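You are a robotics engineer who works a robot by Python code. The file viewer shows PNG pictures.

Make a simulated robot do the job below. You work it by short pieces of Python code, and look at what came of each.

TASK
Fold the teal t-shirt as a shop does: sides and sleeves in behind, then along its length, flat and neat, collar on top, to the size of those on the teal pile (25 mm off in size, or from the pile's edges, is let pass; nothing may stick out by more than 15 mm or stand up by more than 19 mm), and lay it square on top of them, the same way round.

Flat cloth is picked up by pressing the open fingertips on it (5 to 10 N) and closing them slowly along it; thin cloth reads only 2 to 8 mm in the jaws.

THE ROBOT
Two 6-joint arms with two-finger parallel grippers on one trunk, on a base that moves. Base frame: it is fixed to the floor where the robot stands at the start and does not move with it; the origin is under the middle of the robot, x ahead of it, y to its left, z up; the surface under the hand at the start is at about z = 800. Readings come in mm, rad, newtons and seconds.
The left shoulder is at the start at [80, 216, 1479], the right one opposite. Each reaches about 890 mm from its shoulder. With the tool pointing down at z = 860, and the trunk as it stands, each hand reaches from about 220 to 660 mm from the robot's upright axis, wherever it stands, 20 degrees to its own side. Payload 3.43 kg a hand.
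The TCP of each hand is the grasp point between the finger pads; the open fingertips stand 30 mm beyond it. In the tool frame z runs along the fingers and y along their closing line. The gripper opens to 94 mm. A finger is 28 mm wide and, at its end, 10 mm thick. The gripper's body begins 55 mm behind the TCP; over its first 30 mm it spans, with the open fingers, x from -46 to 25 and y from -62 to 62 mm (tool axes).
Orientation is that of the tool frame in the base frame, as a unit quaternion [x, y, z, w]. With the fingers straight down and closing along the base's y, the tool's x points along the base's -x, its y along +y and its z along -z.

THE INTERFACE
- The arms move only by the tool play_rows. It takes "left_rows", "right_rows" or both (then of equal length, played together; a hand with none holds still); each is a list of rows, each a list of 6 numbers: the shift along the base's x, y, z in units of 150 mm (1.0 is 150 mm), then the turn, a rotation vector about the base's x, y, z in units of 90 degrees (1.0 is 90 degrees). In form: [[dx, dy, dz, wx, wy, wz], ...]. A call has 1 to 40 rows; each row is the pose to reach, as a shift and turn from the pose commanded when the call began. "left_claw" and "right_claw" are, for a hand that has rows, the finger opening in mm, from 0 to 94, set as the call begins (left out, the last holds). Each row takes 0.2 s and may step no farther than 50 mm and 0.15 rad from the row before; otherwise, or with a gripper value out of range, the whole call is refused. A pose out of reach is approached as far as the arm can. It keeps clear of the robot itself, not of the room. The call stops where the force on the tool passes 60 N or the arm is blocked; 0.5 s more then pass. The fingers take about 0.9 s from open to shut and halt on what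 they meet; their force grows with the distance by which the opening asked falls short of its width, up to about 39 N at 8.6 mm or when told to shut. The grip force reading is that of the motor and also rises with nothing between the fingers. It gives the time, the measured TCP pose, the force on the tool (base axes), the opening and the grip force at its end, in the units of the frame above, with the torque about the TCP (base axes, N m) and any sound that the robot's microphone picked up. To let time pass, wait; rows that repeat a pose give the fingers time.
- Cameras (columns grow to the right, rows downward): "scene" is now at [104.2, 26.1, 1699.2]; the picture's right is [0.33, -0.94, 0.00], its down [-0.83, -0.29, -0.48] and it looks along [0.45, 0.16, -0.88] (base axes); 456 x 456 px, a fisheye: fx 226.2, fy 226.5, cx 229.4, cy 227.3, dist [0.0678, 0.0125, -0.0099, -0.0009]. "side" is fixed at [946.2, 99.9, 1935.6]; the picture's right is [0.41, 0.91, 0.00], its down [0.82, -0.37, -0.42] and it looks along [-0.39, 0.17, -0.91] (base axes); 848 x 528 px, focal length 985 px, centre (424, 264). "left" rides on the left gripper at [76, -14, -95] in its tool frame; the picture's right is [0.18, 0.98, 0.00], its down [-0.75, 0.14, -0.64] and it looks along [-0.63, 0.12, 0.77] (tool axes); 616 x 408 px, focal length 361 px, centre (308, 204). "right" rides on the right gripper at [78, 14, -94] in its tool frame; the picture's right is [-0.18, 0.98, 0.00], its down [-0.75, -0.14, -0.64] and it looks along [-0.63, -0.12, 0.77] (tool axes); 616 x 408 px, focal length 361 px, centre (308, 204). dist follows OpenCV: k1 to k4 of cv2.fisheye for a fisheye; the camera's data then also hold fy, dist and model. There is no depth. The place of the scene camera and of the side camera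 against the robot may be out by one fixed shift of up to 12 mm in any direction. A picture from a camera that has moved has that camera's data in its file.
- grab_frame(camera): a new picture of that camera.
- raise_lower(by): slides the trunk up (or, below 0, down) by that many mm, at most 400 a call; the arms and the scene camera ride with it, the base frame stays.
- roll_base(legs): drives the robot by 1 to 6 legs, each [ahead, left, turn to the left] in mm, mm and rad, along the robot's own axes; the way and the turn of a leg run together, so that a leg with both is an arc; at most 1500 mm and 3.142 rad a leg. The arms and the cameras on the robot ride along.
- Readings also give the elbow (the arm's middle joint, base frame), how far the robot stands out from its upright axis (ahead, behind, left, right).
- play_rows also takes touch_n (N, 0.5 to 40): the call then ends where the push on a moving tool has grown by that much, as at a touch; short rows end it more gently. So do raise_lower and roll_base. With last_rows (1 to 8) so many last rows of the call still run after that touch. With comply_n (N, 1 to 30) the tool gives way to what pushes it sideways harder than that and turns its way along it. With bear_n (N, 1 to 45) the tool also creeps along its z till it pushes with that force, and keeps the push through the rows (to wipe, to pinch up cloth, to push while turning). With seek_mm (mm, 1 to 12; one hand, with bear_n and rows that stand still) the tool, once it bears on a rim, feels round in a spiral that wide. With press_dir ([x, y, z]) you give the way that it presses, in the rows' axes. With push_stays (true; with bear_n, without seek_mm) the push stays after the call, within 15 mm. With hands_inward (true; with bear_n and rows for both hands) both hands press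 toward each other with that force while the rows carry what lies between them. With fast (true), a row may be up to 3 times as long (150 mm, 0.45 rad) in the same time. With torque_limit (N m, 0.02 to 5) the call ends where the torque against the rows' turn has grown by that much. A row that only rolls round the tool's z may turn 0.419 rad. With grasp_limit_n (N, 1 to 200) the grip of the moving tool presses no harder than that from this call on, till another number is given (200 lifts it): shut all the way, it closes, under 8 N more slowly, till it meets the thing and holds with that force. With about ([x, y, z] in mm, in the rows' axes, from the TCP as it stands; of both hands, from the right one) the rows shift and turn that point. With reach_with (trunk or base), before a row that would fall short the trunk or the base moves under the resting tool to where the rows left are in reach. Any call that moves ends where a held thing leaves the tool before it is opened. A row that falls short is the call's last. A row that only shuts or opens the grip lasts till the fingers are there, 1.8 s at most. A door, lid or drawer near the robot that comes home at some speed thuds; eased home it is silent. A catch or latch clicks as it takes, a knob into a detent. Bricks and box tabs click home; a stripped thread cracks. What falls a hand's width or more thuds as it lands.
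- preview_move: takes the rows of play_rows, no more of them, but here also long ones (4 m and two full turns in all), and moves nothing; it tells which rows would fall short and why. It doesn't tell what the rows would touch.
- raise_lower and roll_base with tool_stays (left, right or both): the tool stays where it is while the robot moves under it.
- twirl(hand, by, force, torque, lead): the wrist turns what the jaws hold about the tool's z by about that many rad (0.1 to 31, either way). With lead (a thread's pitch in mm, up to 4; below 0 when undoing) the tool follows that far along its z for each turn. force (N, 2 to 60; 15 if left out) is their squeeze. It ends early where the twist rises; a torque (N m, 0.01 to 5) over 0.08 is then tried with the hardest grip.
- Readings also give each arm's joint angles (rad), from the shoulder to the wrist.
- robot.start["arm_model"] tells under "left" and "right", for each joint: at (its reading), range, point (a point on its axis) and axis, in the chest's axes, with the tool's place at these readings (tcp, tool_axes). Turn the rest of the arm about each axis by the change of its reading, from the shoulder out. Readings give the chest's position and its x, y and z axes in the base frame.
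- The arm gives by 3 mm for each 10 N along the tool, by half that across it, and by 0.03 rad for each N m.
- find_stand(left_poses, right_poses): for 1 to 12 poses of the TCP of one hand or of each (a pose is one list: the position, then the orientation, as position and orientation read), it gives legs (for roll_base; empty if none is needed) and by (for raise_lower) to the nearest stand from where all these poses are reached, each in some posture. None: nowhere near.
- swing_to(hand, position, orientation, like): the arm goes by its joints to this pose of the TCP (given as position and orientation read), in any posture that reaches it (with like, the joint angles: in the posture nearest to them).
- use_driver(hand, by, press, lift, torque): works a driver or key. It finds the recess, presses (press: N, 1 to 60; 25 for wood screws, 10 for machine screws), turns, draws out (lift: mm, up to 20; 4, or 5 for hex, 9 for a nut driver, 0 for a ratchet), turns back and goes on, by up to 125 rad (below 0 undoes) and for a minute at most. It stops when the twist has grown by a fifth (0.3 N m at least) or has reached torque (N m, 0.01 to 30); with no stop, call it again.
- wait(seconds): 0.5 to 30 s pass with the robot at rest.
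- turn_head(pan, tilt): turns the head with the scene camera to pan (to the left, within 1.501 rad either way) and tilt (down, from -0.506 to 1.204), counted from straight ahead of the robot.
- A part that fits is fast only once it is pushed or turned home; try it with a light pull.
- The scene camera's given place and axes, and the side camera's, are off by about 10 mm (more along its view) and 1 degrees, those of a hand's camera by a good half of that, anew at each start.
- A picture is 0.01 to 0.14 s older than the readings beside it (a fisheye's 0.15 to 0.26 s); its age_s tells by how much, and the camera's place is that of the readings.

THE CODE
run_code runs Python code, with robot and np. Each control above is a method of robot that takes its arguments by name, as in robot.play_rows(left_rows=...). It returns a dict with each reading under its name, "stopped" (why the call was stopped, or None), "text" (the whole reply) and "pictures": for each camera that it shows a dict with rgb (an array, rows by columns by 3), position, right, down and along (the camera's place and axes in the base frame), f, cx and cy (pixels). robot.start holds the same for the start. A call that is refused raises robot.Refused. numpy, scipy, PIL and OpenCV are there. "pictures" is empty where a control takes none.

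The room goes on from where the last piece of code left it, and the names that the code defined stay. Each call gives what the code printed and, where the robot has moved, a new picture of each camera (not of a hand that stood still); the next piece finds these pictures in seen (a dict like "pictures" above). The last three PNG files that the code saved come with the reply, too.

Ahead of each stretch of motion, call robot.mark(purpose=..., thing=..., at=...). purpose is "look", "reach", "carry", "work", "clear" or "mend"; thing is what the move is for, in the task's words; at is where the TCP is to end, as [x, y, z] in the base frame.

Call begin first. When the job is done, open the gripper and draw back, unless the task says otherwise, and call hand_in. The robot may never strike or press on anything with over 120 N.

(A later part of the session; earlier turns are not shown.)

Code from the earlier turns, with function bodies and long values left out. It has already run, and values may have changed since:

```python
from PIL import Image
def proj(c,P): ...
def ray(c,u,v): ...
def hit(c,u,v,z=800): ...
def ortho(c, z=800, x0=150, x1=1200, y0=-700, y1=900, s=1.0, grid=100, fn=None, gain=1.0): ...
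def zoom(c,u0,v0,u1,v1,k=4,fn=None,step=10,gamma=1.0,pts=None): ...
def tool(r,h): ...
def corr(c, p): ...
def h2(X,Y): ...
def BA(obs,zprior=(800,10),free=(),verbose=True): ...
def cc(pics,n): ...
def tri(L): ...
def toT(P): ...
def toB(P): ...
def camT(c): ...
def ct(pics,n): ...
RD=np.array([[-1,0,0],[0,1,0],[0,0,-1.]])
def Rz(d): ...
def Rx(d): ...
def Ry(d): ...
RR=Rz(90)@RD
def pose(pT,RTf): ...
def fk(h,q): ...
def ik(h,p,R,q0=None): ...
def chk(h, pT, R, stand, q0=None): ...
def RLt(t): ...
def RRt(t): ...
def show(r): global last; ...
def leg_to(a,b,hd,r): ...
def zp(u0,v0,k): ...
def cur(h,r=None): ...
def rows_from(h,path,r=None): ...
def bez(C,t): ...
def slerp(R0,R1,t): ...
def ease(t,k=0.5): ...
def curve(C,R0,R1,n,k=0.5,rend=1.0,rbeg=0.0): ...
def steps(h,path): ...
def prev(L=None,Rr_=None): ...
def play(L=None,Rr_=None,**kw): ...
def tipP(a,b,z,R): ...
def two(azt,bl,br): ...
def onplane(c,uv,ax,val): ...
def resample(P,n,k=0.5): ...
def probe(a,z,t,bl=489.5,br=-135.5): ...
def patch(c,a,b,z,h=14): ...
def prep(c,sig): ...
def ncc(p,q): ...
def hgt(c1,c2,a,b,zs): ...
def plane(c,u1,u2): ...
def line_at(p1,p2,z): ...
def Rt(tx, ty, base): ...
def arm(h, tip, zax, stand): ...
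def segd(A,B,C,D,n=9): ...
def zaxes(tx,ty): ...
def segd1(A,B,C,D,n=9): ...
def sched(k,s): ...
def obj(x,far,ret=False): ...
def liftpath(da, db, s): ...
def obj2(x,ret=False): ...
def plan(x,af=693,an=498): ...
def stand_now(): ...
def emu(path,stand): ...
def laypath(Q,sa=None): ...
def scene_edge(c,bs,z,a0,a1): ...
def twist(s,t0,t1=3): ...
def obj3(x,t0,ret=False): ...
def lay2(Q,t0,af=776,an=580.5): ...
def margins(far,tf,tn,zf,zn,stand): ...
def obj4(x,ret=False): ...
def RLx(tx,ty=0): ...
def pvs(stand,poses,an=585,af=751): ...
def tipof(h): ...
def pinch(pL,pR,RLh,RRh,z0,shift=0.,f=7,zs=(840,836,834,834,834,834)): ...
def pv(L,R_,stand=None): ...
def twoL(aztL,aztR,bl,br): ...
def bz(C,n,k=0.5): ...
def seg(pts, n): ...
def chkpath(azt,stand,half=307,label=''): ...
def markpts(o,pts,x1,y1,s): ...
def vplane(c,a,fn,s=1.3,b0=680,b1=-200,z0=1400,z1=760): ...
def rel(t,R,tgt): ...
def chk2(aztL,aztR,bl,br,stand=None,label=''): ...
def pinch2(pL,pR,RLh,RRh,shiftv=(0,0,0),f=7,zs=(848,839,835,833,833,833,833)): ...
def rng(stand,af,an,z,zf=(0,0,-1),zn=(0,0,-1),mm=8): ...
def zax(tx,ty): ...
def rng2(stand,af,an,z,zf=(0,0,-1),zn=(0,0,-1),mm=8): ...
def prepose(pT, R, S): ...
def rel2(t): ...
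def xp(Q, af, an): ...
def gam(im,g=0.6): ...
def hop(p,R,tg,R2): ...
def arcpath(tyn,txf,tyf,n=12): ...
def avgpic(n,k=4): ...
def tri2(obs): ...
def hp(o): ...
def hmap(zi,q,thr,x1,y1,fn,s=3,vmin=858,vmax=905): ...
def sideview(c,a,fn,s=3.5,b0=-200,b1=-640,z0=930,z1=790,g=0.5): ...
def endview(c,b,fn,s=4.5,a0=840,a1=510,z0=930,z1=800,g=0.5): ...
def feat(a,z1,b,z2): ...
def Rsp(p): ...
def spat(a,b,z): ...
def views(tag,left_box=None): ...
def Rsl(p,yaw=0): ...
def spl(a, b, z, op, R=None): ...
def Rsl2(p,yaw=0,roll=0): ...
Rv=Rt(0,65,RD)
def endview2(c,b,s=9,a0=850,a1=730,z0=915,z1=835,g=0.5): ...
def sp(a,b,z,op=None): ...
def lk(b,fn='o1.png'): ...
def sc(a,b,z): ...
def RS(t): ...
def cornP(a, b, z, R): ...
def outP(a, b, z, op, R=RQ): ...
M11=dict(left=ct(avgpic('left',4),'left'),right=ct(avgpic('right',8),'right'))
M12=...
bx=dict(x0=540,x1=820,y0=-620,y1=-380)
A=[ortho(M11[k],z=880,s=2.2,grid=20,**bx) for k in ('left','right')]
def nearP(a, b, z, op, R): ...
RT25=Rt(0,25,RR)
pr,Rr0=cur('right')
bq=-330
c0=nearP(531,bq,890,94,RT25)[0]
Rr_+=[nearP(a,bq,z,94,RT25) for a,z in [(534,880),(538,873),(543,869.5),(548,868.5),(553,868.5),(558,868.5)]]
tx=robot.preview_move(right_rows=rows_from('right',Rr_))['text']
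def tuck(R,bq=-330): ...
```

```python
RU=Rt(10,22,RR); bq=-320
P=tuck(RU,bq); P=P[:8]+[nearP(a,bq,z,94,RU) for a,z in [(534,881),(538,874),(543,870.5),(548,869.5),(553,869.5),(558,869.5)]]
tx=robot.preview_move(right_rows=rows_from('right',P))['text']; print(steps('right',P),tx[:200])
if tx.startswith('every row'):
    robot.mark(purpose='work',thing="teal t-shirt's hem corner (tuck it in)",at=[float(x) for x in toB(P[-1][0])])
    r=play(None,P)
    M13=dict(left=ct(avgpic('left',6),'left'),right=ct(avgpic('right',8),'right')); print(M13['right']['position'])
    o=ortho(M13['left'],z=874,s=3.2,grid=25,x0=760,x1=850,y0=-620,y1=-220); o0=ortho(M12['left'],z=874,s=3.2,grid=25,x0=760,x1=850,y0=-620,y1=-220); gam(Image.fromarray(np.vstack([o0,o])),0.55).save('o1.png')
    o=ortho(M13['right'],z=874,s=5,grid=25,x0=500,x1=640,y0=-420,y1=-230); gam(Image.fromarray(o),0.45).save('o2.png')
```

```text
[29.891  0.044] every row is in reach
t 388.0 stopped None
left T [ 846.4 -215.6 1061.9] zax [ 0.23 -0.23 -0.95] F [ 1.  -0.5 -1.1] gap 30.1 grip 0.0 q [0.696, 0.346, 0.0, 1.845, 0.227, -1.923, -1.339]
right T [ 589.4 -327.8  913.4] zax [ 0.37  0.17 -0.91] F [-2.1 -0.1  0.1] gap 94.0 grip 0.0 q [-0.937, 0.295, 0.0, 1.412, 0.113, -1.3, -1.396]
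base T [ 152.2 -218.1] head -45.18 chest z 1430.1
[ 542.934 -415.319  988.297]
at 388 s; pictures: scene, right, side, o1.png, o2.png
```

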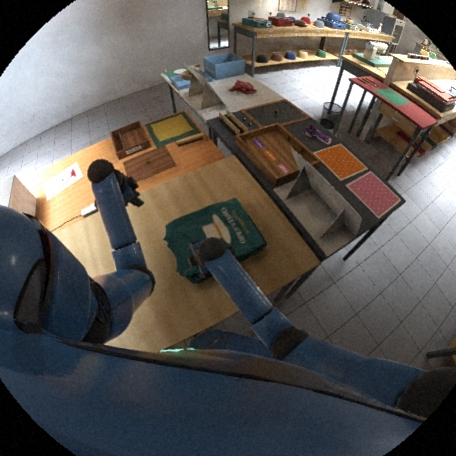

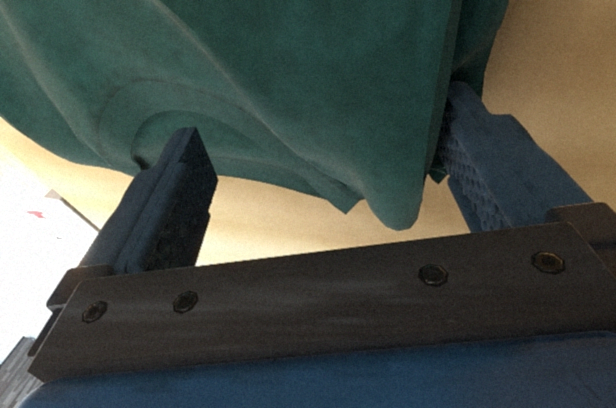

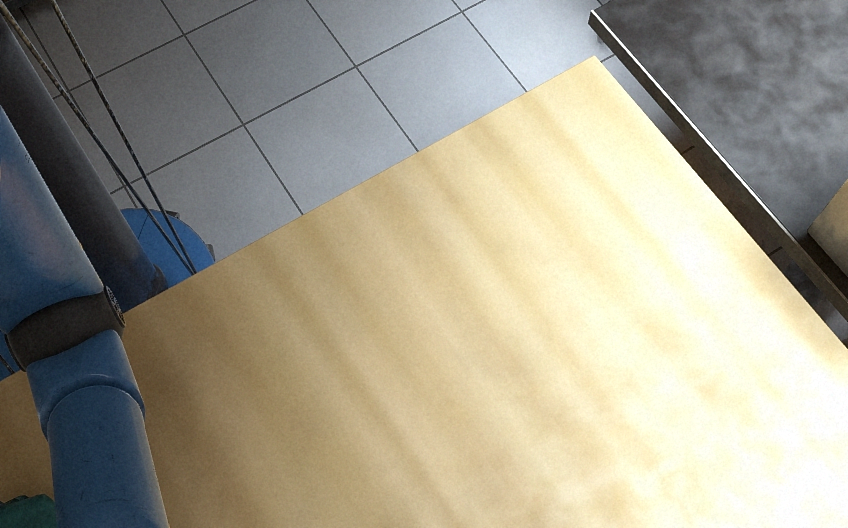

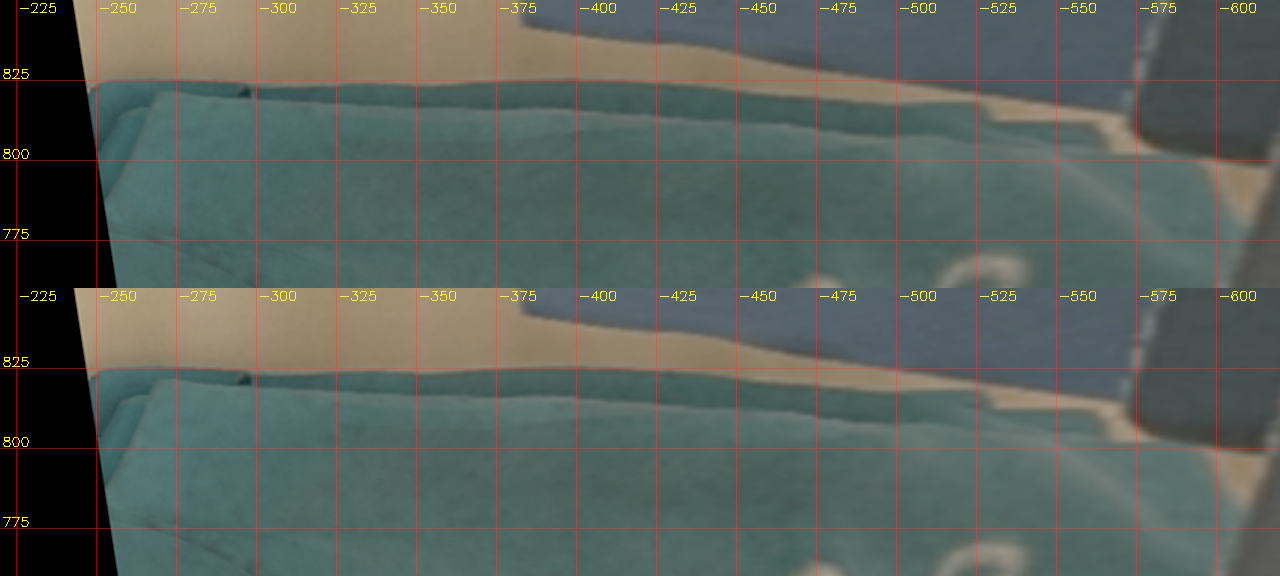

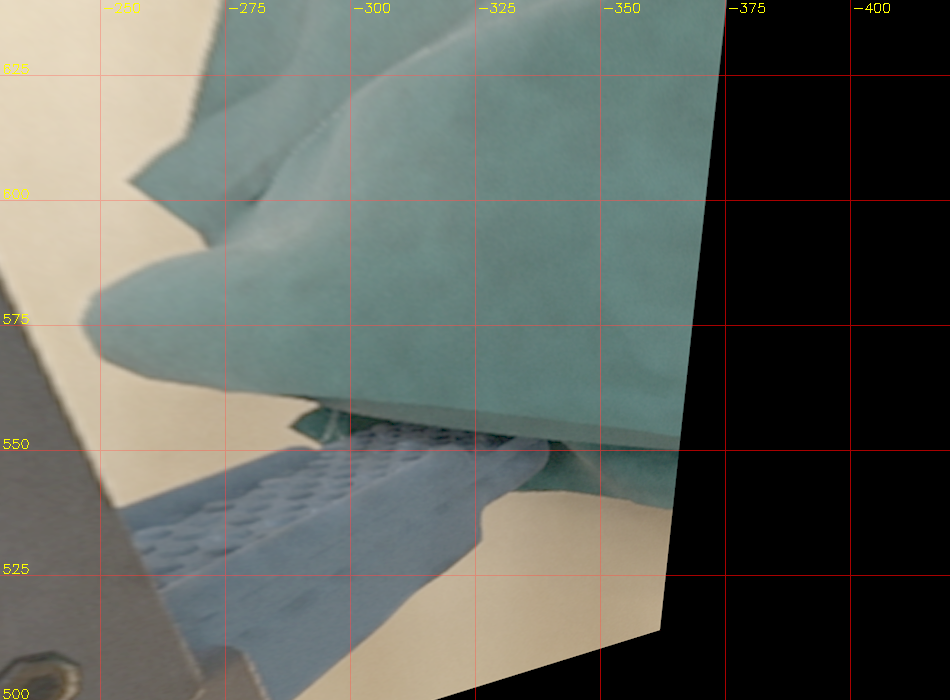

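```python
P=[nearP(a,bq,z,94,RU) for a,z in [(561,869.5),(564,869.5),(564,872.5),(562,876),(556,881),(549,889),(543,900)]]
q=P[-1][0]; pW=np.array([572,-400,985.])
P+=[(bez([q,q+np.array([-6,-5,30]),pW],ease(i/5,0.15)),RU) for i in range(1,6)]
tx=robot.preview_move(right_rows=rows_from('right',P))['text']; print(steps('right',P),tx[:200])
if tx.startswith('every row'):
    robot.mark(purpose='clear',thing='teal t-shirt',at=[float(x) for x in toB(P[-1][0])])
    r=play(None,P)
    M14=dict(left=ct(avgpic('left',6),'left'),right=ct(avgpic('right',8),'right')); print(M14['right']['position'])
    o=ortho(M14['left'],z=874,s=3.2,grid=25,x0=760,x1=850,y0=-620,y1=-220); gam(Image.fromarray(np.vstack([o0,o])),0.55).save('o1.png')
    bx=dict(z=874,s=4,grid=25,x0=510,x1=620,y0=-510,y1=-230)
    gam(Image.fromarray(np.vstack([ortho(M12['right'],**bx),ortho(M14['right'],**bx)])),0.45).save('o2.png')
```

```text
[23.221  0.006] every row is in reach
t 390.9 stopped None
left T [ 846.5 -216.1 1061.9] zax [ 0.23 -0.23 -0.95] F [ 1.  -0.5 -1.1] gap 30.1 grip 0.0 q [0.696, 0.346, 0.0, 1.845, 0.227, -1.923, -1.339]
right T [ 572.5 -400.3  984.8] zax [ 0.38  0.16 -0.91] F [-1.1  0.3 -1. ] gap 94.0 grip 0.0 q [-0.785, 0.26, 0.0, 1.688, 0.159, -1.557, -1.517]
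base T [ 152.2 -218.2] head -45.18 chest z 1430.1
[ 525.652 -486.926 1060.573]
at 391 s; pictures: scene, right, side, o1.png, o2.png
```

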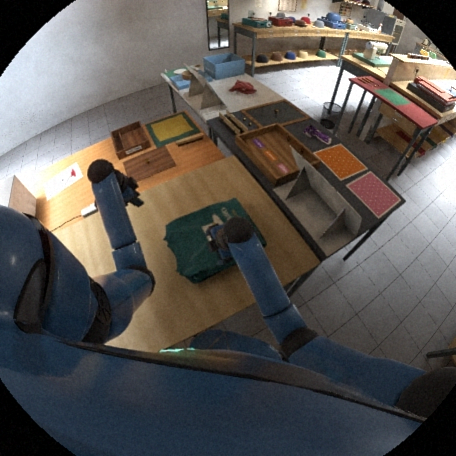

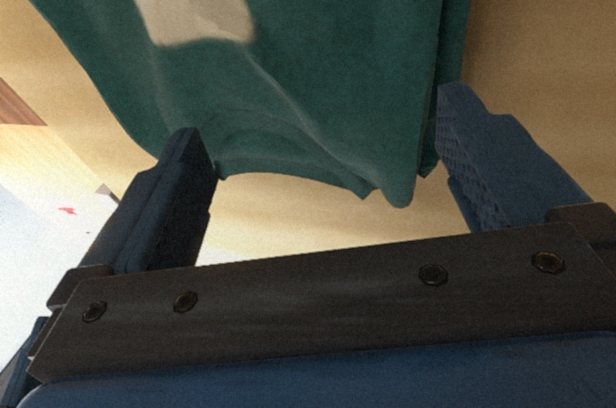

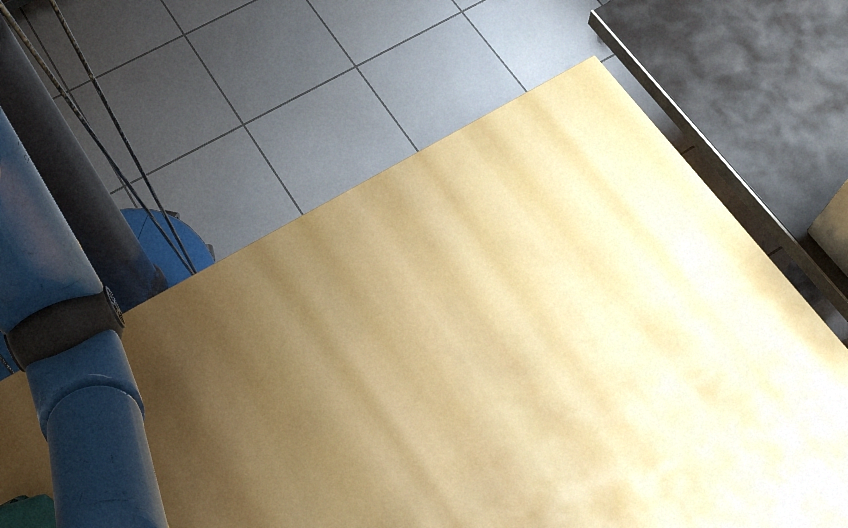

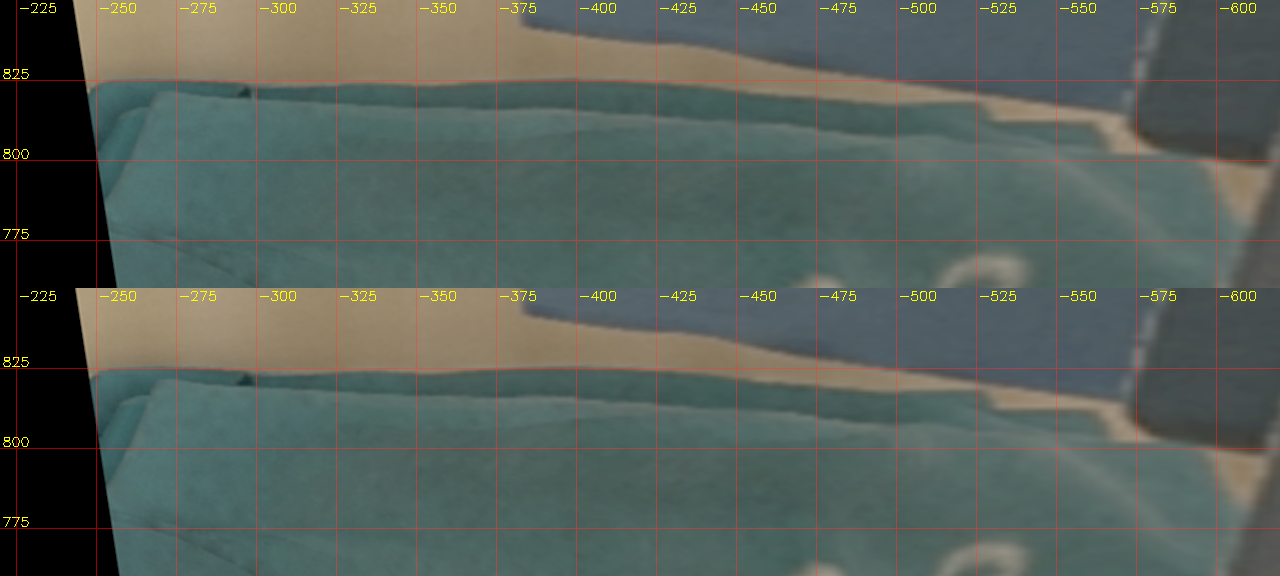

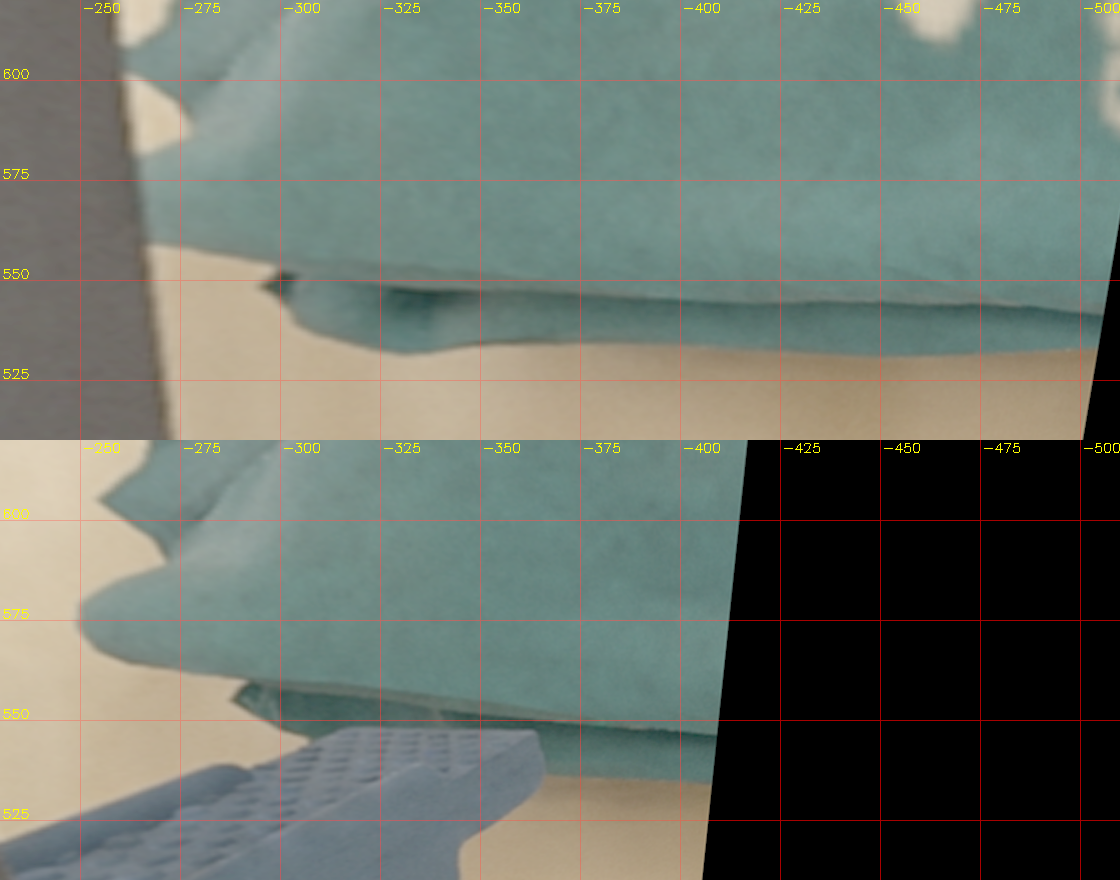

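```python
pr,_=cur('right'); c0=nearP(592,-362,912,80,RU)[0]
P=curve([pr,c0+np.array([0,-10,20]),c0],RU,RU,5,k=0.3)
tx=robot.preview_move(right_rows=rows_from('right',P))['text']; print(steps('right',P),tx[:200])
if tx.startswith('every row'):
    robot.mark(purpose='reach',thing="teal t-shirt's near shoulder",at=[float(x) for x in toB(P[-1][0])])
    r=play(None,P,right_claw=80)
    M15=ct(avgpic('right',8),'right'); print(M15['position'])
    bx=dict(z=874,s=4,grid=25,x0=510,x1=690,y0=-440,y1=-230)
    gam(Image.fromarray(np.hstack([ortho(M14['right'],**bx),ortho(M15,**bx)])),0.45).save('o2.png')
```

```text
[16.967  0.006] every row is in reach
t 393.0 stopped None
left T [ 846.4 -215.7 1062. ] zax [ 0.23 -0.23 -0.94] F [ 1.5  0.1 -0.6] gap 30.1 grip 0.1 q [0.696, 0.346, 0.0, 1.845, 0.227, -1.923, -1.339]
right T [ 618.4 -369.8  954.3] zax [ 0.37  0.16 -0.91] F [-1.6  1.2 -1.1] gap 80.0 grip 0.0 q [-0.846, 0.379, 0.0, 1.417, 0.141, -1.405, -1.478]
base T [ 152.2 -218.1] head -45.18 chest z 1430.1
[ 572.076 -456.715 1029.966]
at 393 s; pictures: scene, right, side, o2.png
```

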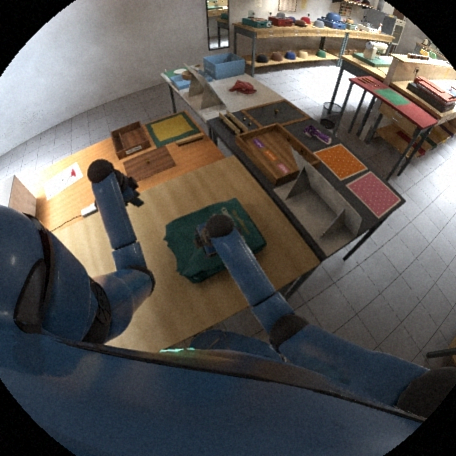

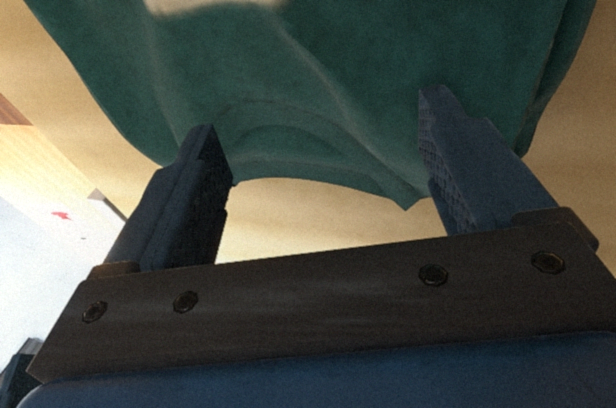

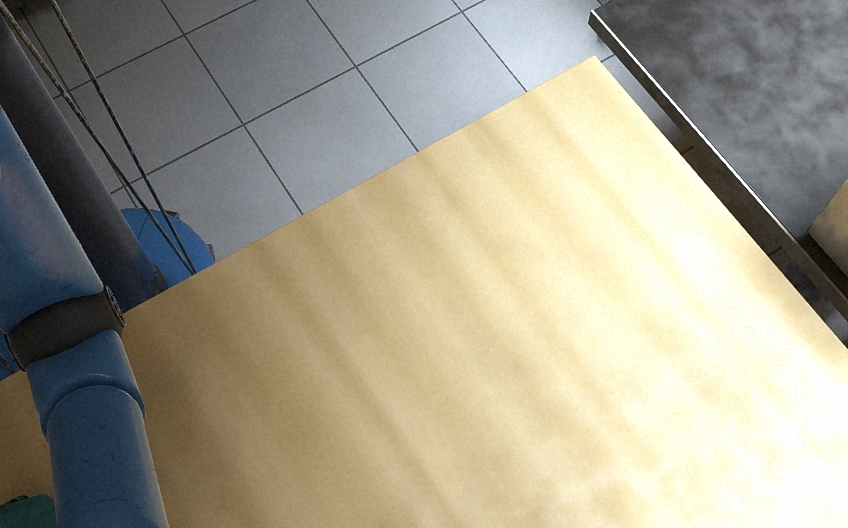

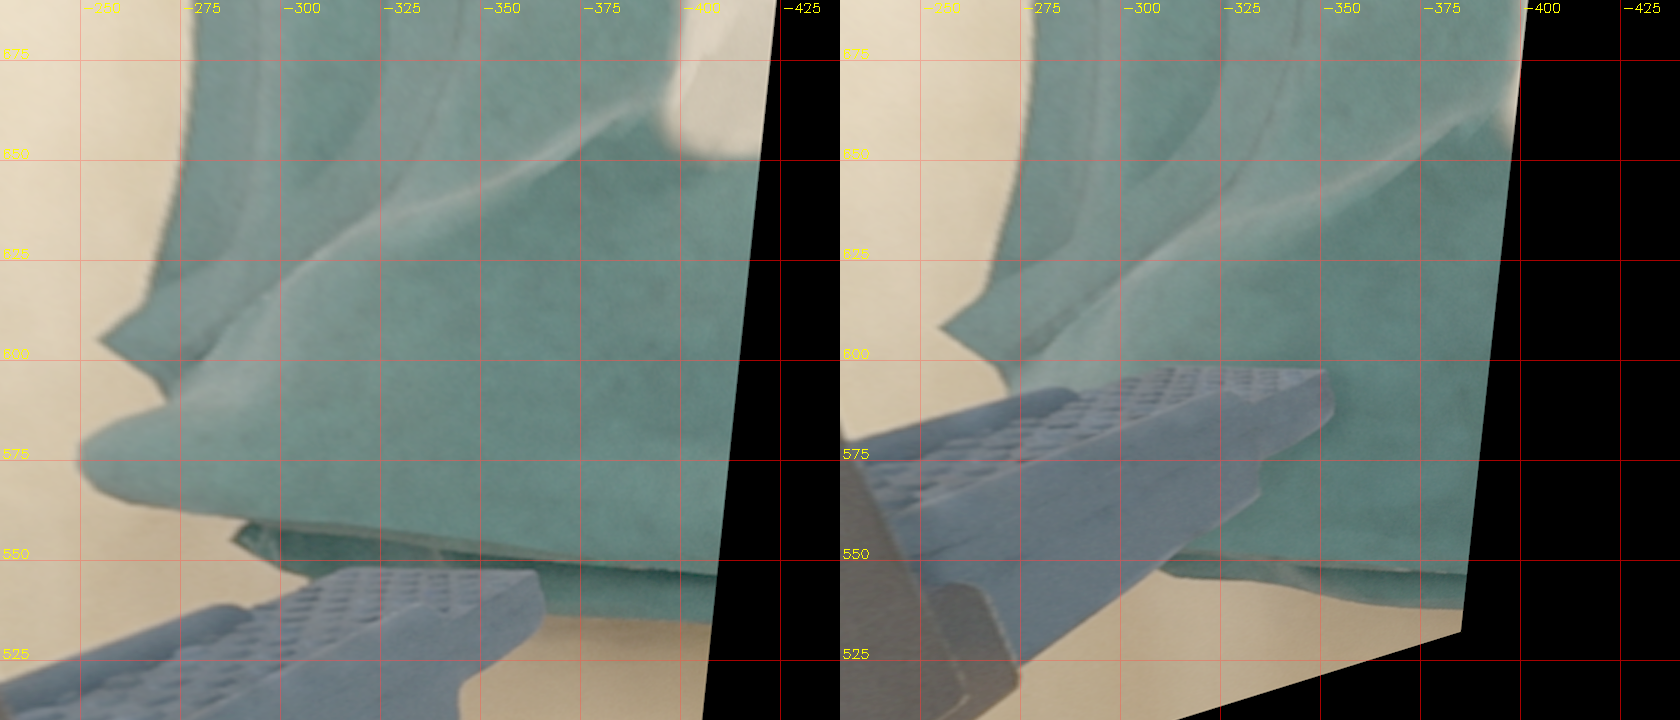

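```python
P=[nearP(a,b,z,80,RU) for a,b,z in [(592,-366,898),(592,-368,887),(590,-369,881.5),(586,-370.5,880),(582,-372,880),(579,-373,880.5),(579,-373,886),(580,-374,897),(584,-380,912)]]
tx=robot.preview_move(right_rows=rows_from('right',P))['text']; print(steps('right',P),tx[:200])
if tx.startswith('every row'):
    robot.mark(purpose='work',thing="teal t-shirt's near side (smooth it)",at=[float(x) for x in toB(P[5][0])])
    r=play(None,P)
    M16=dict(left=ct(avgpic('left',6),'left'),right=ct(avgpic('right',8),'right')); print(M16['right']['position'])
    o=ortho(M16['left'],z=874,s=3.2,grid=25,x0=760,x1=850,y0=-620,y1=-220); gam(Image.fromarray(np.vstack([o0,o])),0.55).save('o1.png')
    gam(Image.fromarray(np.hstack([ortho(M15,**bx),ortho(M16['right'],**bx)])),0.45).save('o2.png')
```

```text
[16.643  0.004] every row is in reach
t 395.3 stopped None
left T [ 846.5 -215.8 1061.9] zax [ 0.23 -0.23 -0.95] F [ 1.5  0.1 -0.6] gap 30.1 grip 0.0 q [0.696, 0.346, 0.0, 1.845, 0.227, -1.923, -1.339]
right T [ 610.  -387.7  954.4] zax [ 0.37  0.17 -0.91] F [-2.1 -1.1 -0.5] gap 80.0 grip 0.0 q [-0.805, 0.351, 0.0, 1.459, 0.168, -1.421, -1.524]
base T [ 152.2 -218.1] head -45.18 chest z 1430.1
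[ 564.302 -475.774 1029.101]
at 395 s; pictures: scene, right, side, o1.png, o2.png
```

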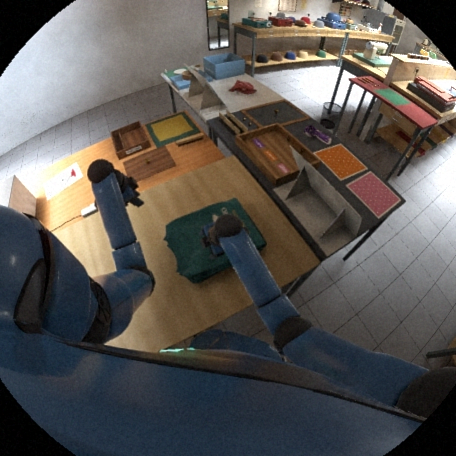

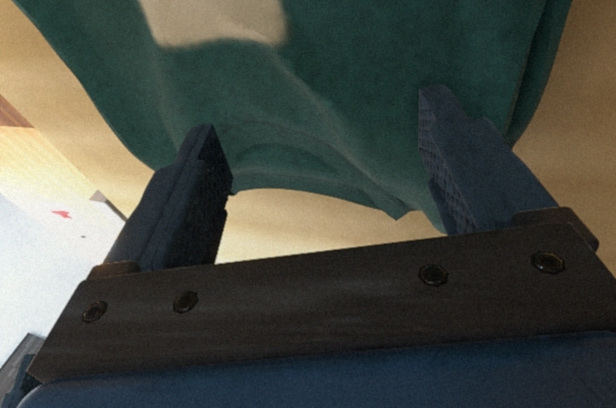

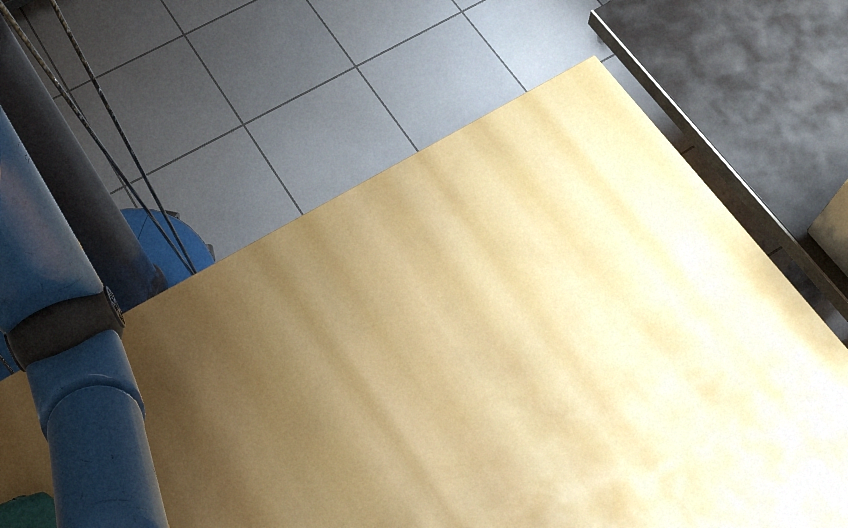

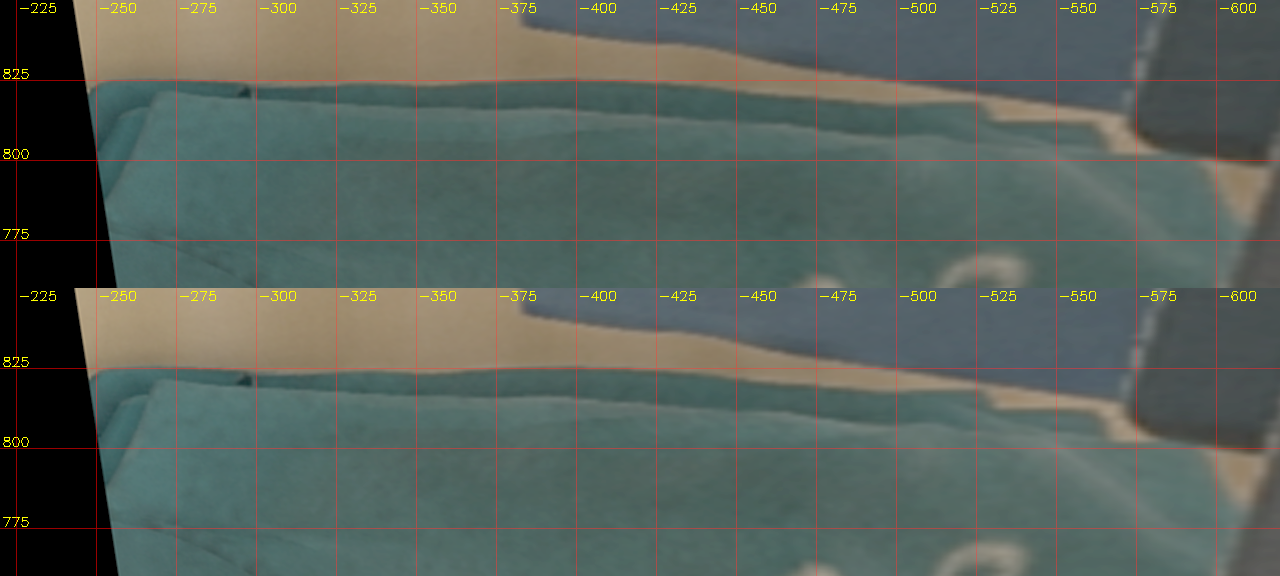

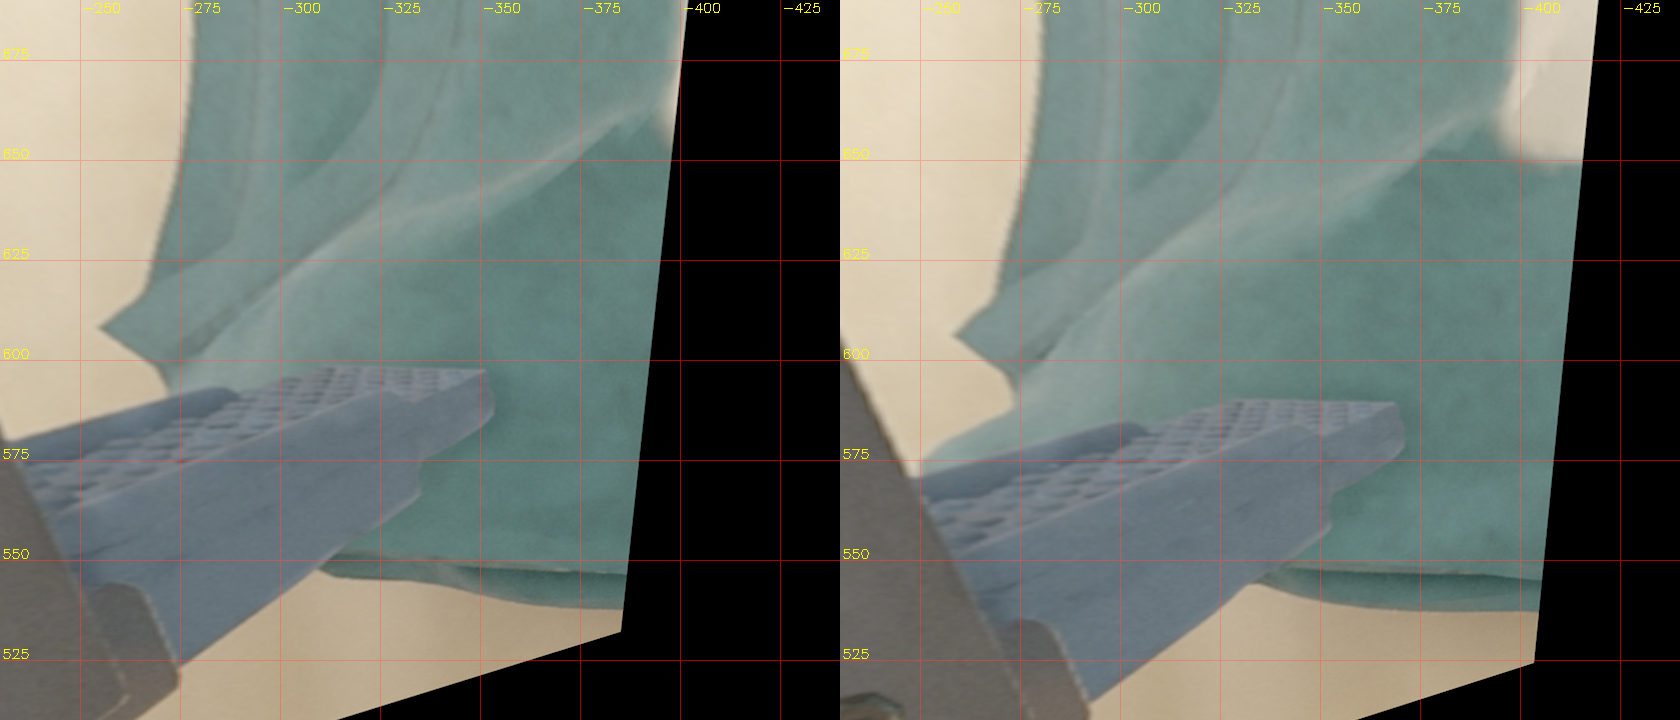

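```python
pr,R0=cur('right'); RM=Rt(0,4,RD); pM=np.array([548,-405,1000.])
P=curve([pr,pr+np.array([-10,-5,40]),pM],R0,RM,12,k=0.3)
pV=np.array([420,-395,932.])
P2=curve([pM,np.array([450,-400,985.]),pV],RM,Rv,10,k=0.3)
tx=robot.preview_move(right_rows=rows_from('right',P+P2))['text']; print(steps('right',P+P2),tx[:400])
if tx.startswith('every row') and steps('right',P+P2)[1]<0.15:
    robot.mark(purpose='clear',thing='teal t-shirt',at=[float(x) for x in toB(pV)])
    r=play(None,P,right_claw=94)
    M17=ct(avgpic('right',8),'right')
    r=play(None,P2)
    M18=dict(left=ct(avgpic('left',6),'left'),right=ct(avgpic('right',8),'right'),scene=ct(avgpic('scene',8),'scene')); print(M17['position'],M18['right']['position'])
    n17=ortho(M17,z=868,s=3.2,grid=25,x0=510,x1=620,y0=-620,y1=-220); gam(Image.fromarray(n17),0.45).save('o1.png')
    sideview(M18['right'],560,'o2.png',s=3.2,b0=-220,b1=-620,z0=930,z1=820,g=0.4)
    B=ortho(M18['scene'],z=876,x0=480,x1=880,y0=-660,y1=-190,s=2,grid=50); gam(Image.fromarray(B),0.55).save('o3.png')
```

```text
[17.87   0.131] every row is in reach
t 398.2 stopped None
left T [ 846.4 -215.8 1061.9] zax [ 0.23 -0.23 -0.95] F [ 1.5  0.1 -0.6] gap 30.1 grip 0.0 q [0.696, 0.346, 0.0, 1.845, 0.227, -1.923, -1.339]
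right T [ 548.  -405.2 1000.2] zax [ 0.06 -0.   -1.  ] F [-0.2 -0.2 -1.3] gap 94.0 grip 0.0 q [-0.841, 0.394, 0.0, 1.593, -0.003, -1.925, 0.049]
base T [ 152.2 -218.1] head -45.18 chest z 1430.1
t 400.6 stopped None
left T [ 846.1 -215.9 1062.2] zax [ 0.23 -0.23 -0.94] F [ 0.7  0.5 -0.3] gap 30.1 grip 0.1 q [0.696, 0.346, 0.0, 1.845, 0.227, -1.923, -1.339]
right T [ 419.6 -394.5  931.9] zax [ 0.91  0.   -0.42] F [-1.9 -0.7 -1.8] gap 94.0 grip 0.1 q [-0.977, -0.471, 0.0, 1.929, -0.473, -0.365, 0.525]
base T [ 152.2 -218.1] head -45.18 chest z 1430.1
[ 468.922 -395.484 1095.615] [ 297.952 -385.229  908.008]
at 401 s; pictures: scene, right, side, o1.png, o2.png, o3.png
```

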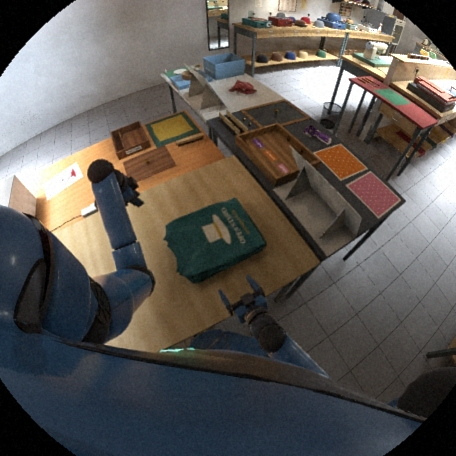

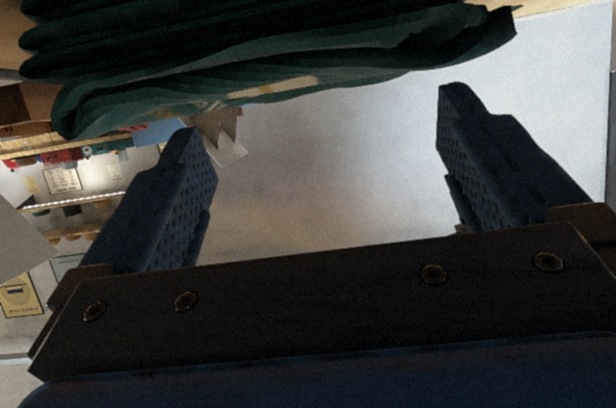

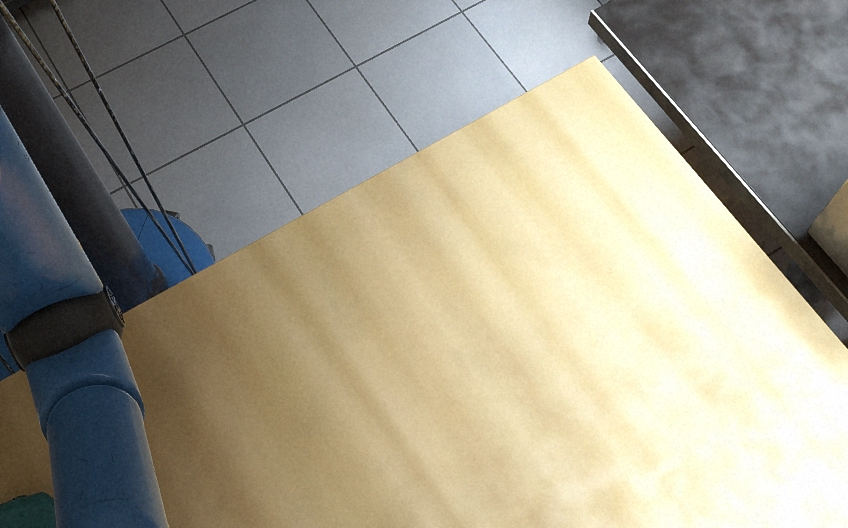

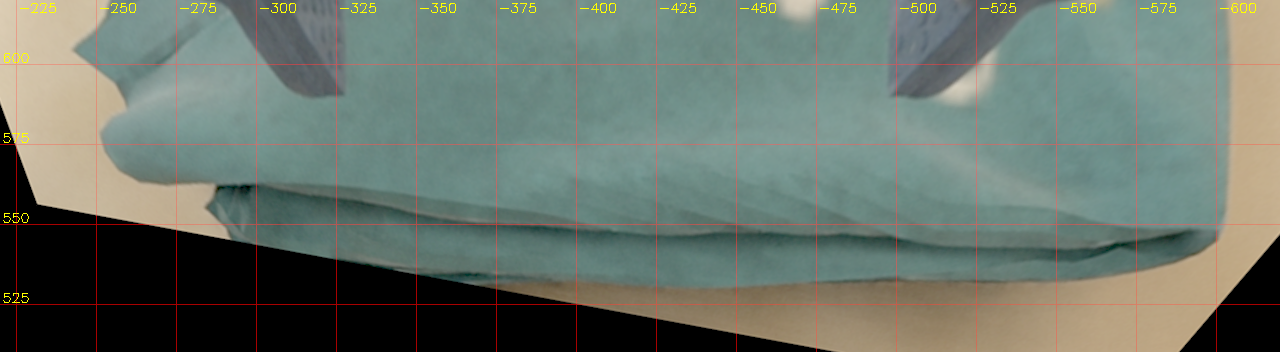

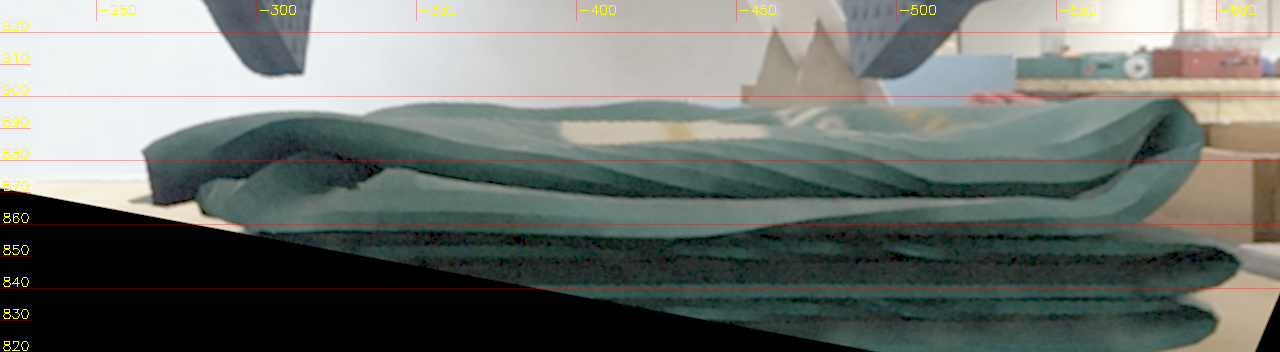

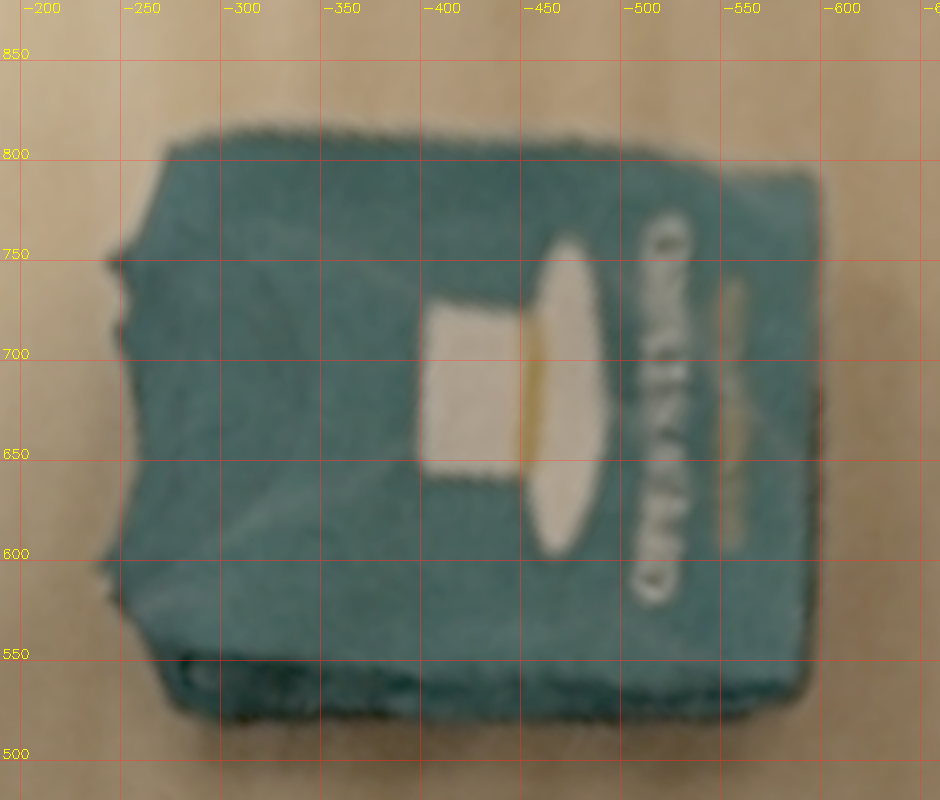

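```python
RP=Rt(0,45,RD)
def lowP(a,b,z,R=RP): return (np.array([a,b,z],float)-30*R[:,2]-13*R[:,0],R)
pr,R0=cur('right'); c0=lowP(555,-565,906)[0]
P=curve([pr,np.array([480,-520,975.]),c0+np.array([0,0,30]),c0],R0,RP,9,k=0.3,rend=0.7)
P+=[lowP(555,-565,z) for z in (896,886,878,872,870)]
tx=robot.preview_move(right_rows=rows_from('right',P))['text']; print(steps('right',P),tx[:400])
print([(p+30*R[:,2]+14*R[:,0]).round(0).tolist() for p,R in P[:9]])
if tx.startswith('every row') and steps('right',P)[0]<50:
    robot.mark(purpose='work',thing="teal t-shirt's fold corner (pat it flat)",at=[float(x) for x in toB(P[-1][0])])
    r=play(None,P,right_claw=10)
    M19=dict(left=ct(avgpic('left',6),'left'),right=ct(avgpic('right',8),'right')); print(M19['right']['position'])
    o=ortho(M19['left'],z=874,s=3.2,grid=25,x0=760,x1=850,y0=-620,y1=-220); gam(Image.fromarray(np.vstack([o0,o])),0.55).save('o1.png')
    sideview(M19['right'],545,'o2.png',s=5,b0=-450,b1=-640,z0=930,z1=835,g=0.4)
```

```text
[38.899  0.056] every row is in reach
[[455.0, -426.0, 916.0], [473.0, -458.0, 924.0], [492.0, -489.0, 930.0], [510.0, -516.0, 932.0], [526.0, -536.0, 931.0], [538.0, -551.0, 926.0], [548.0, -560.0, 920.0], [553.0, -564.0, 913.0], [554.0, -565.0, 905.0]]
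t 403.7 stopped None
left T [ 846.3 -215.4 1061.9] zax [ 0.23 -0.23 -0.94] F [ 0.7  0.6 -0.2] gap 30.1 grip 0.0 q [0.696, 0.346, 0.0, 1.845, 0.227, -1.923, -1.339]
right T [ 543.4 -565.   901.5] zax [ 0.71 -0.   -0.7 ] F [-0.6 -0.4  2.2] gap 9.6 grip 0.2 q [-0.412, 0.031, 0.0, 1.581, 0.346, -0.887, -0.501]
base T [ 152.2 -218.1] head -45.18 chest z 1430.2
[ 420.706 -555.66   919.995]
at 404 s; pictures: scene, right, side, o1.png, o2.png
```

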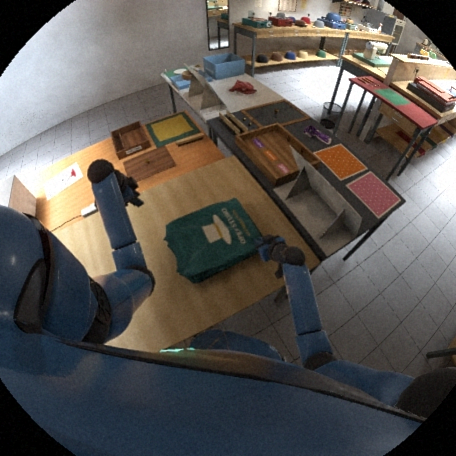

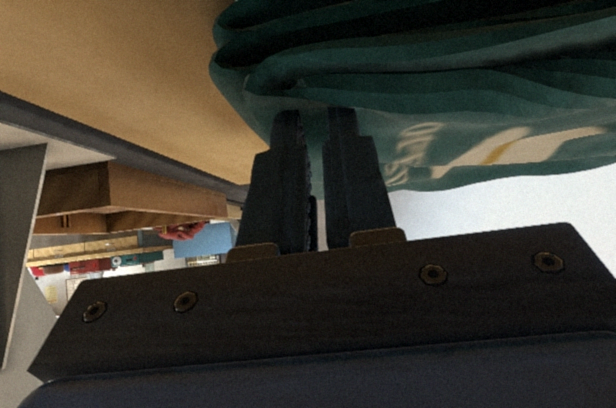

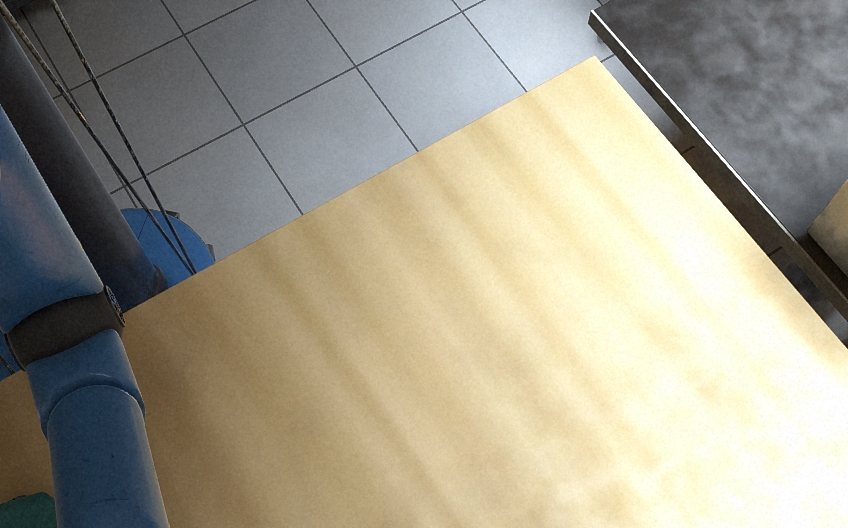

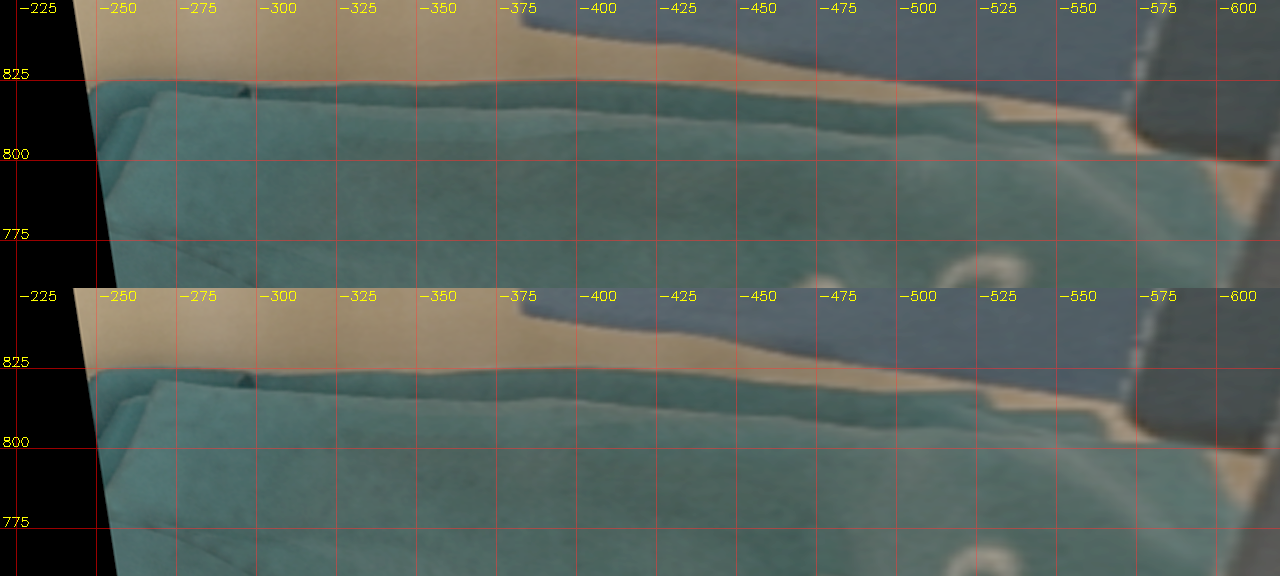

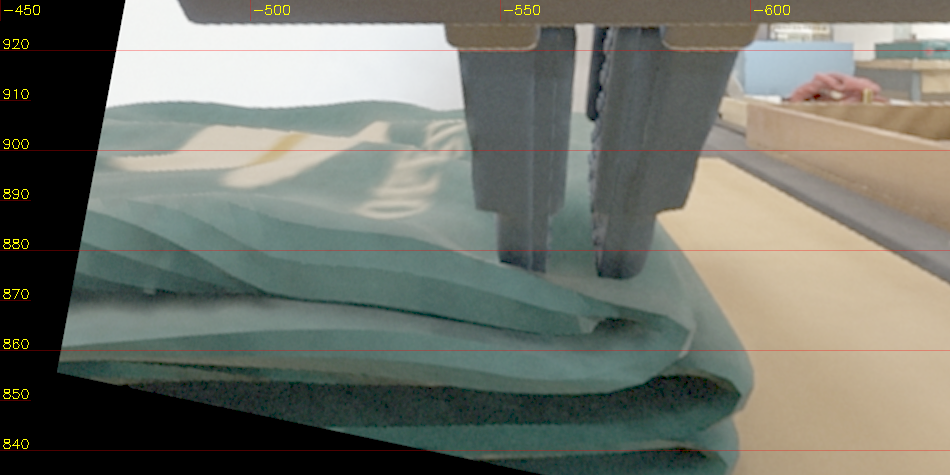

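```python
P=[lowP(555,-565,z) for z in (872,877,885,895)]+[lowP(552,-560,904),lowP(546,-548,910)]
robot.mark(purpose='clear',thing='teal t-shirt',at=[float(x) for x in toB(P[-1][0])])
r=play(None,P)
M20=dict(left=ct(avgpic('left',6),'left'),right=ct(avgpic('right',8),'right')); print(M20['right']['position'])
o=ortho(M20['left'],z=874,s=3.2,grid=25,x0=760,x1=850,y0=-620,y1=-220); gam(Image.fromarray(np.vstack([o0,o])),0.55).save('o1.png')
sideview(M20['right'],545,'o2.png',s=5,b0=-450,b1=-640,z0=930,z1=835,g=0.4)
```

```text
t 405.6 stopped None
left T [ 846.3 -215.5 1061.9] zax [ 0.23 -0.23 -0.94] F [ 0.8  0.6 -0.1] gap 30.1 grip 0.0 q [0.696, 0.346, 0.0, 1.845, 0.227, -1.923, -1.339]
right T [ 533.6 -548.1  939. ] zax [ 0.7  -0.   -0.71] F [-0.5 -0.  -1.9] gap 9.6 grip 0.1 q [-0.449, -0.005, 0.0, 1.749, 0.281, -1.014, -0.403]
base T [ 152.2 -218.1] head -45.18 chest z 1430.1
[ 411.408 -538.595  959.404]
at 406 s; pictures: scene, right, side, o1.png, o2.png
```

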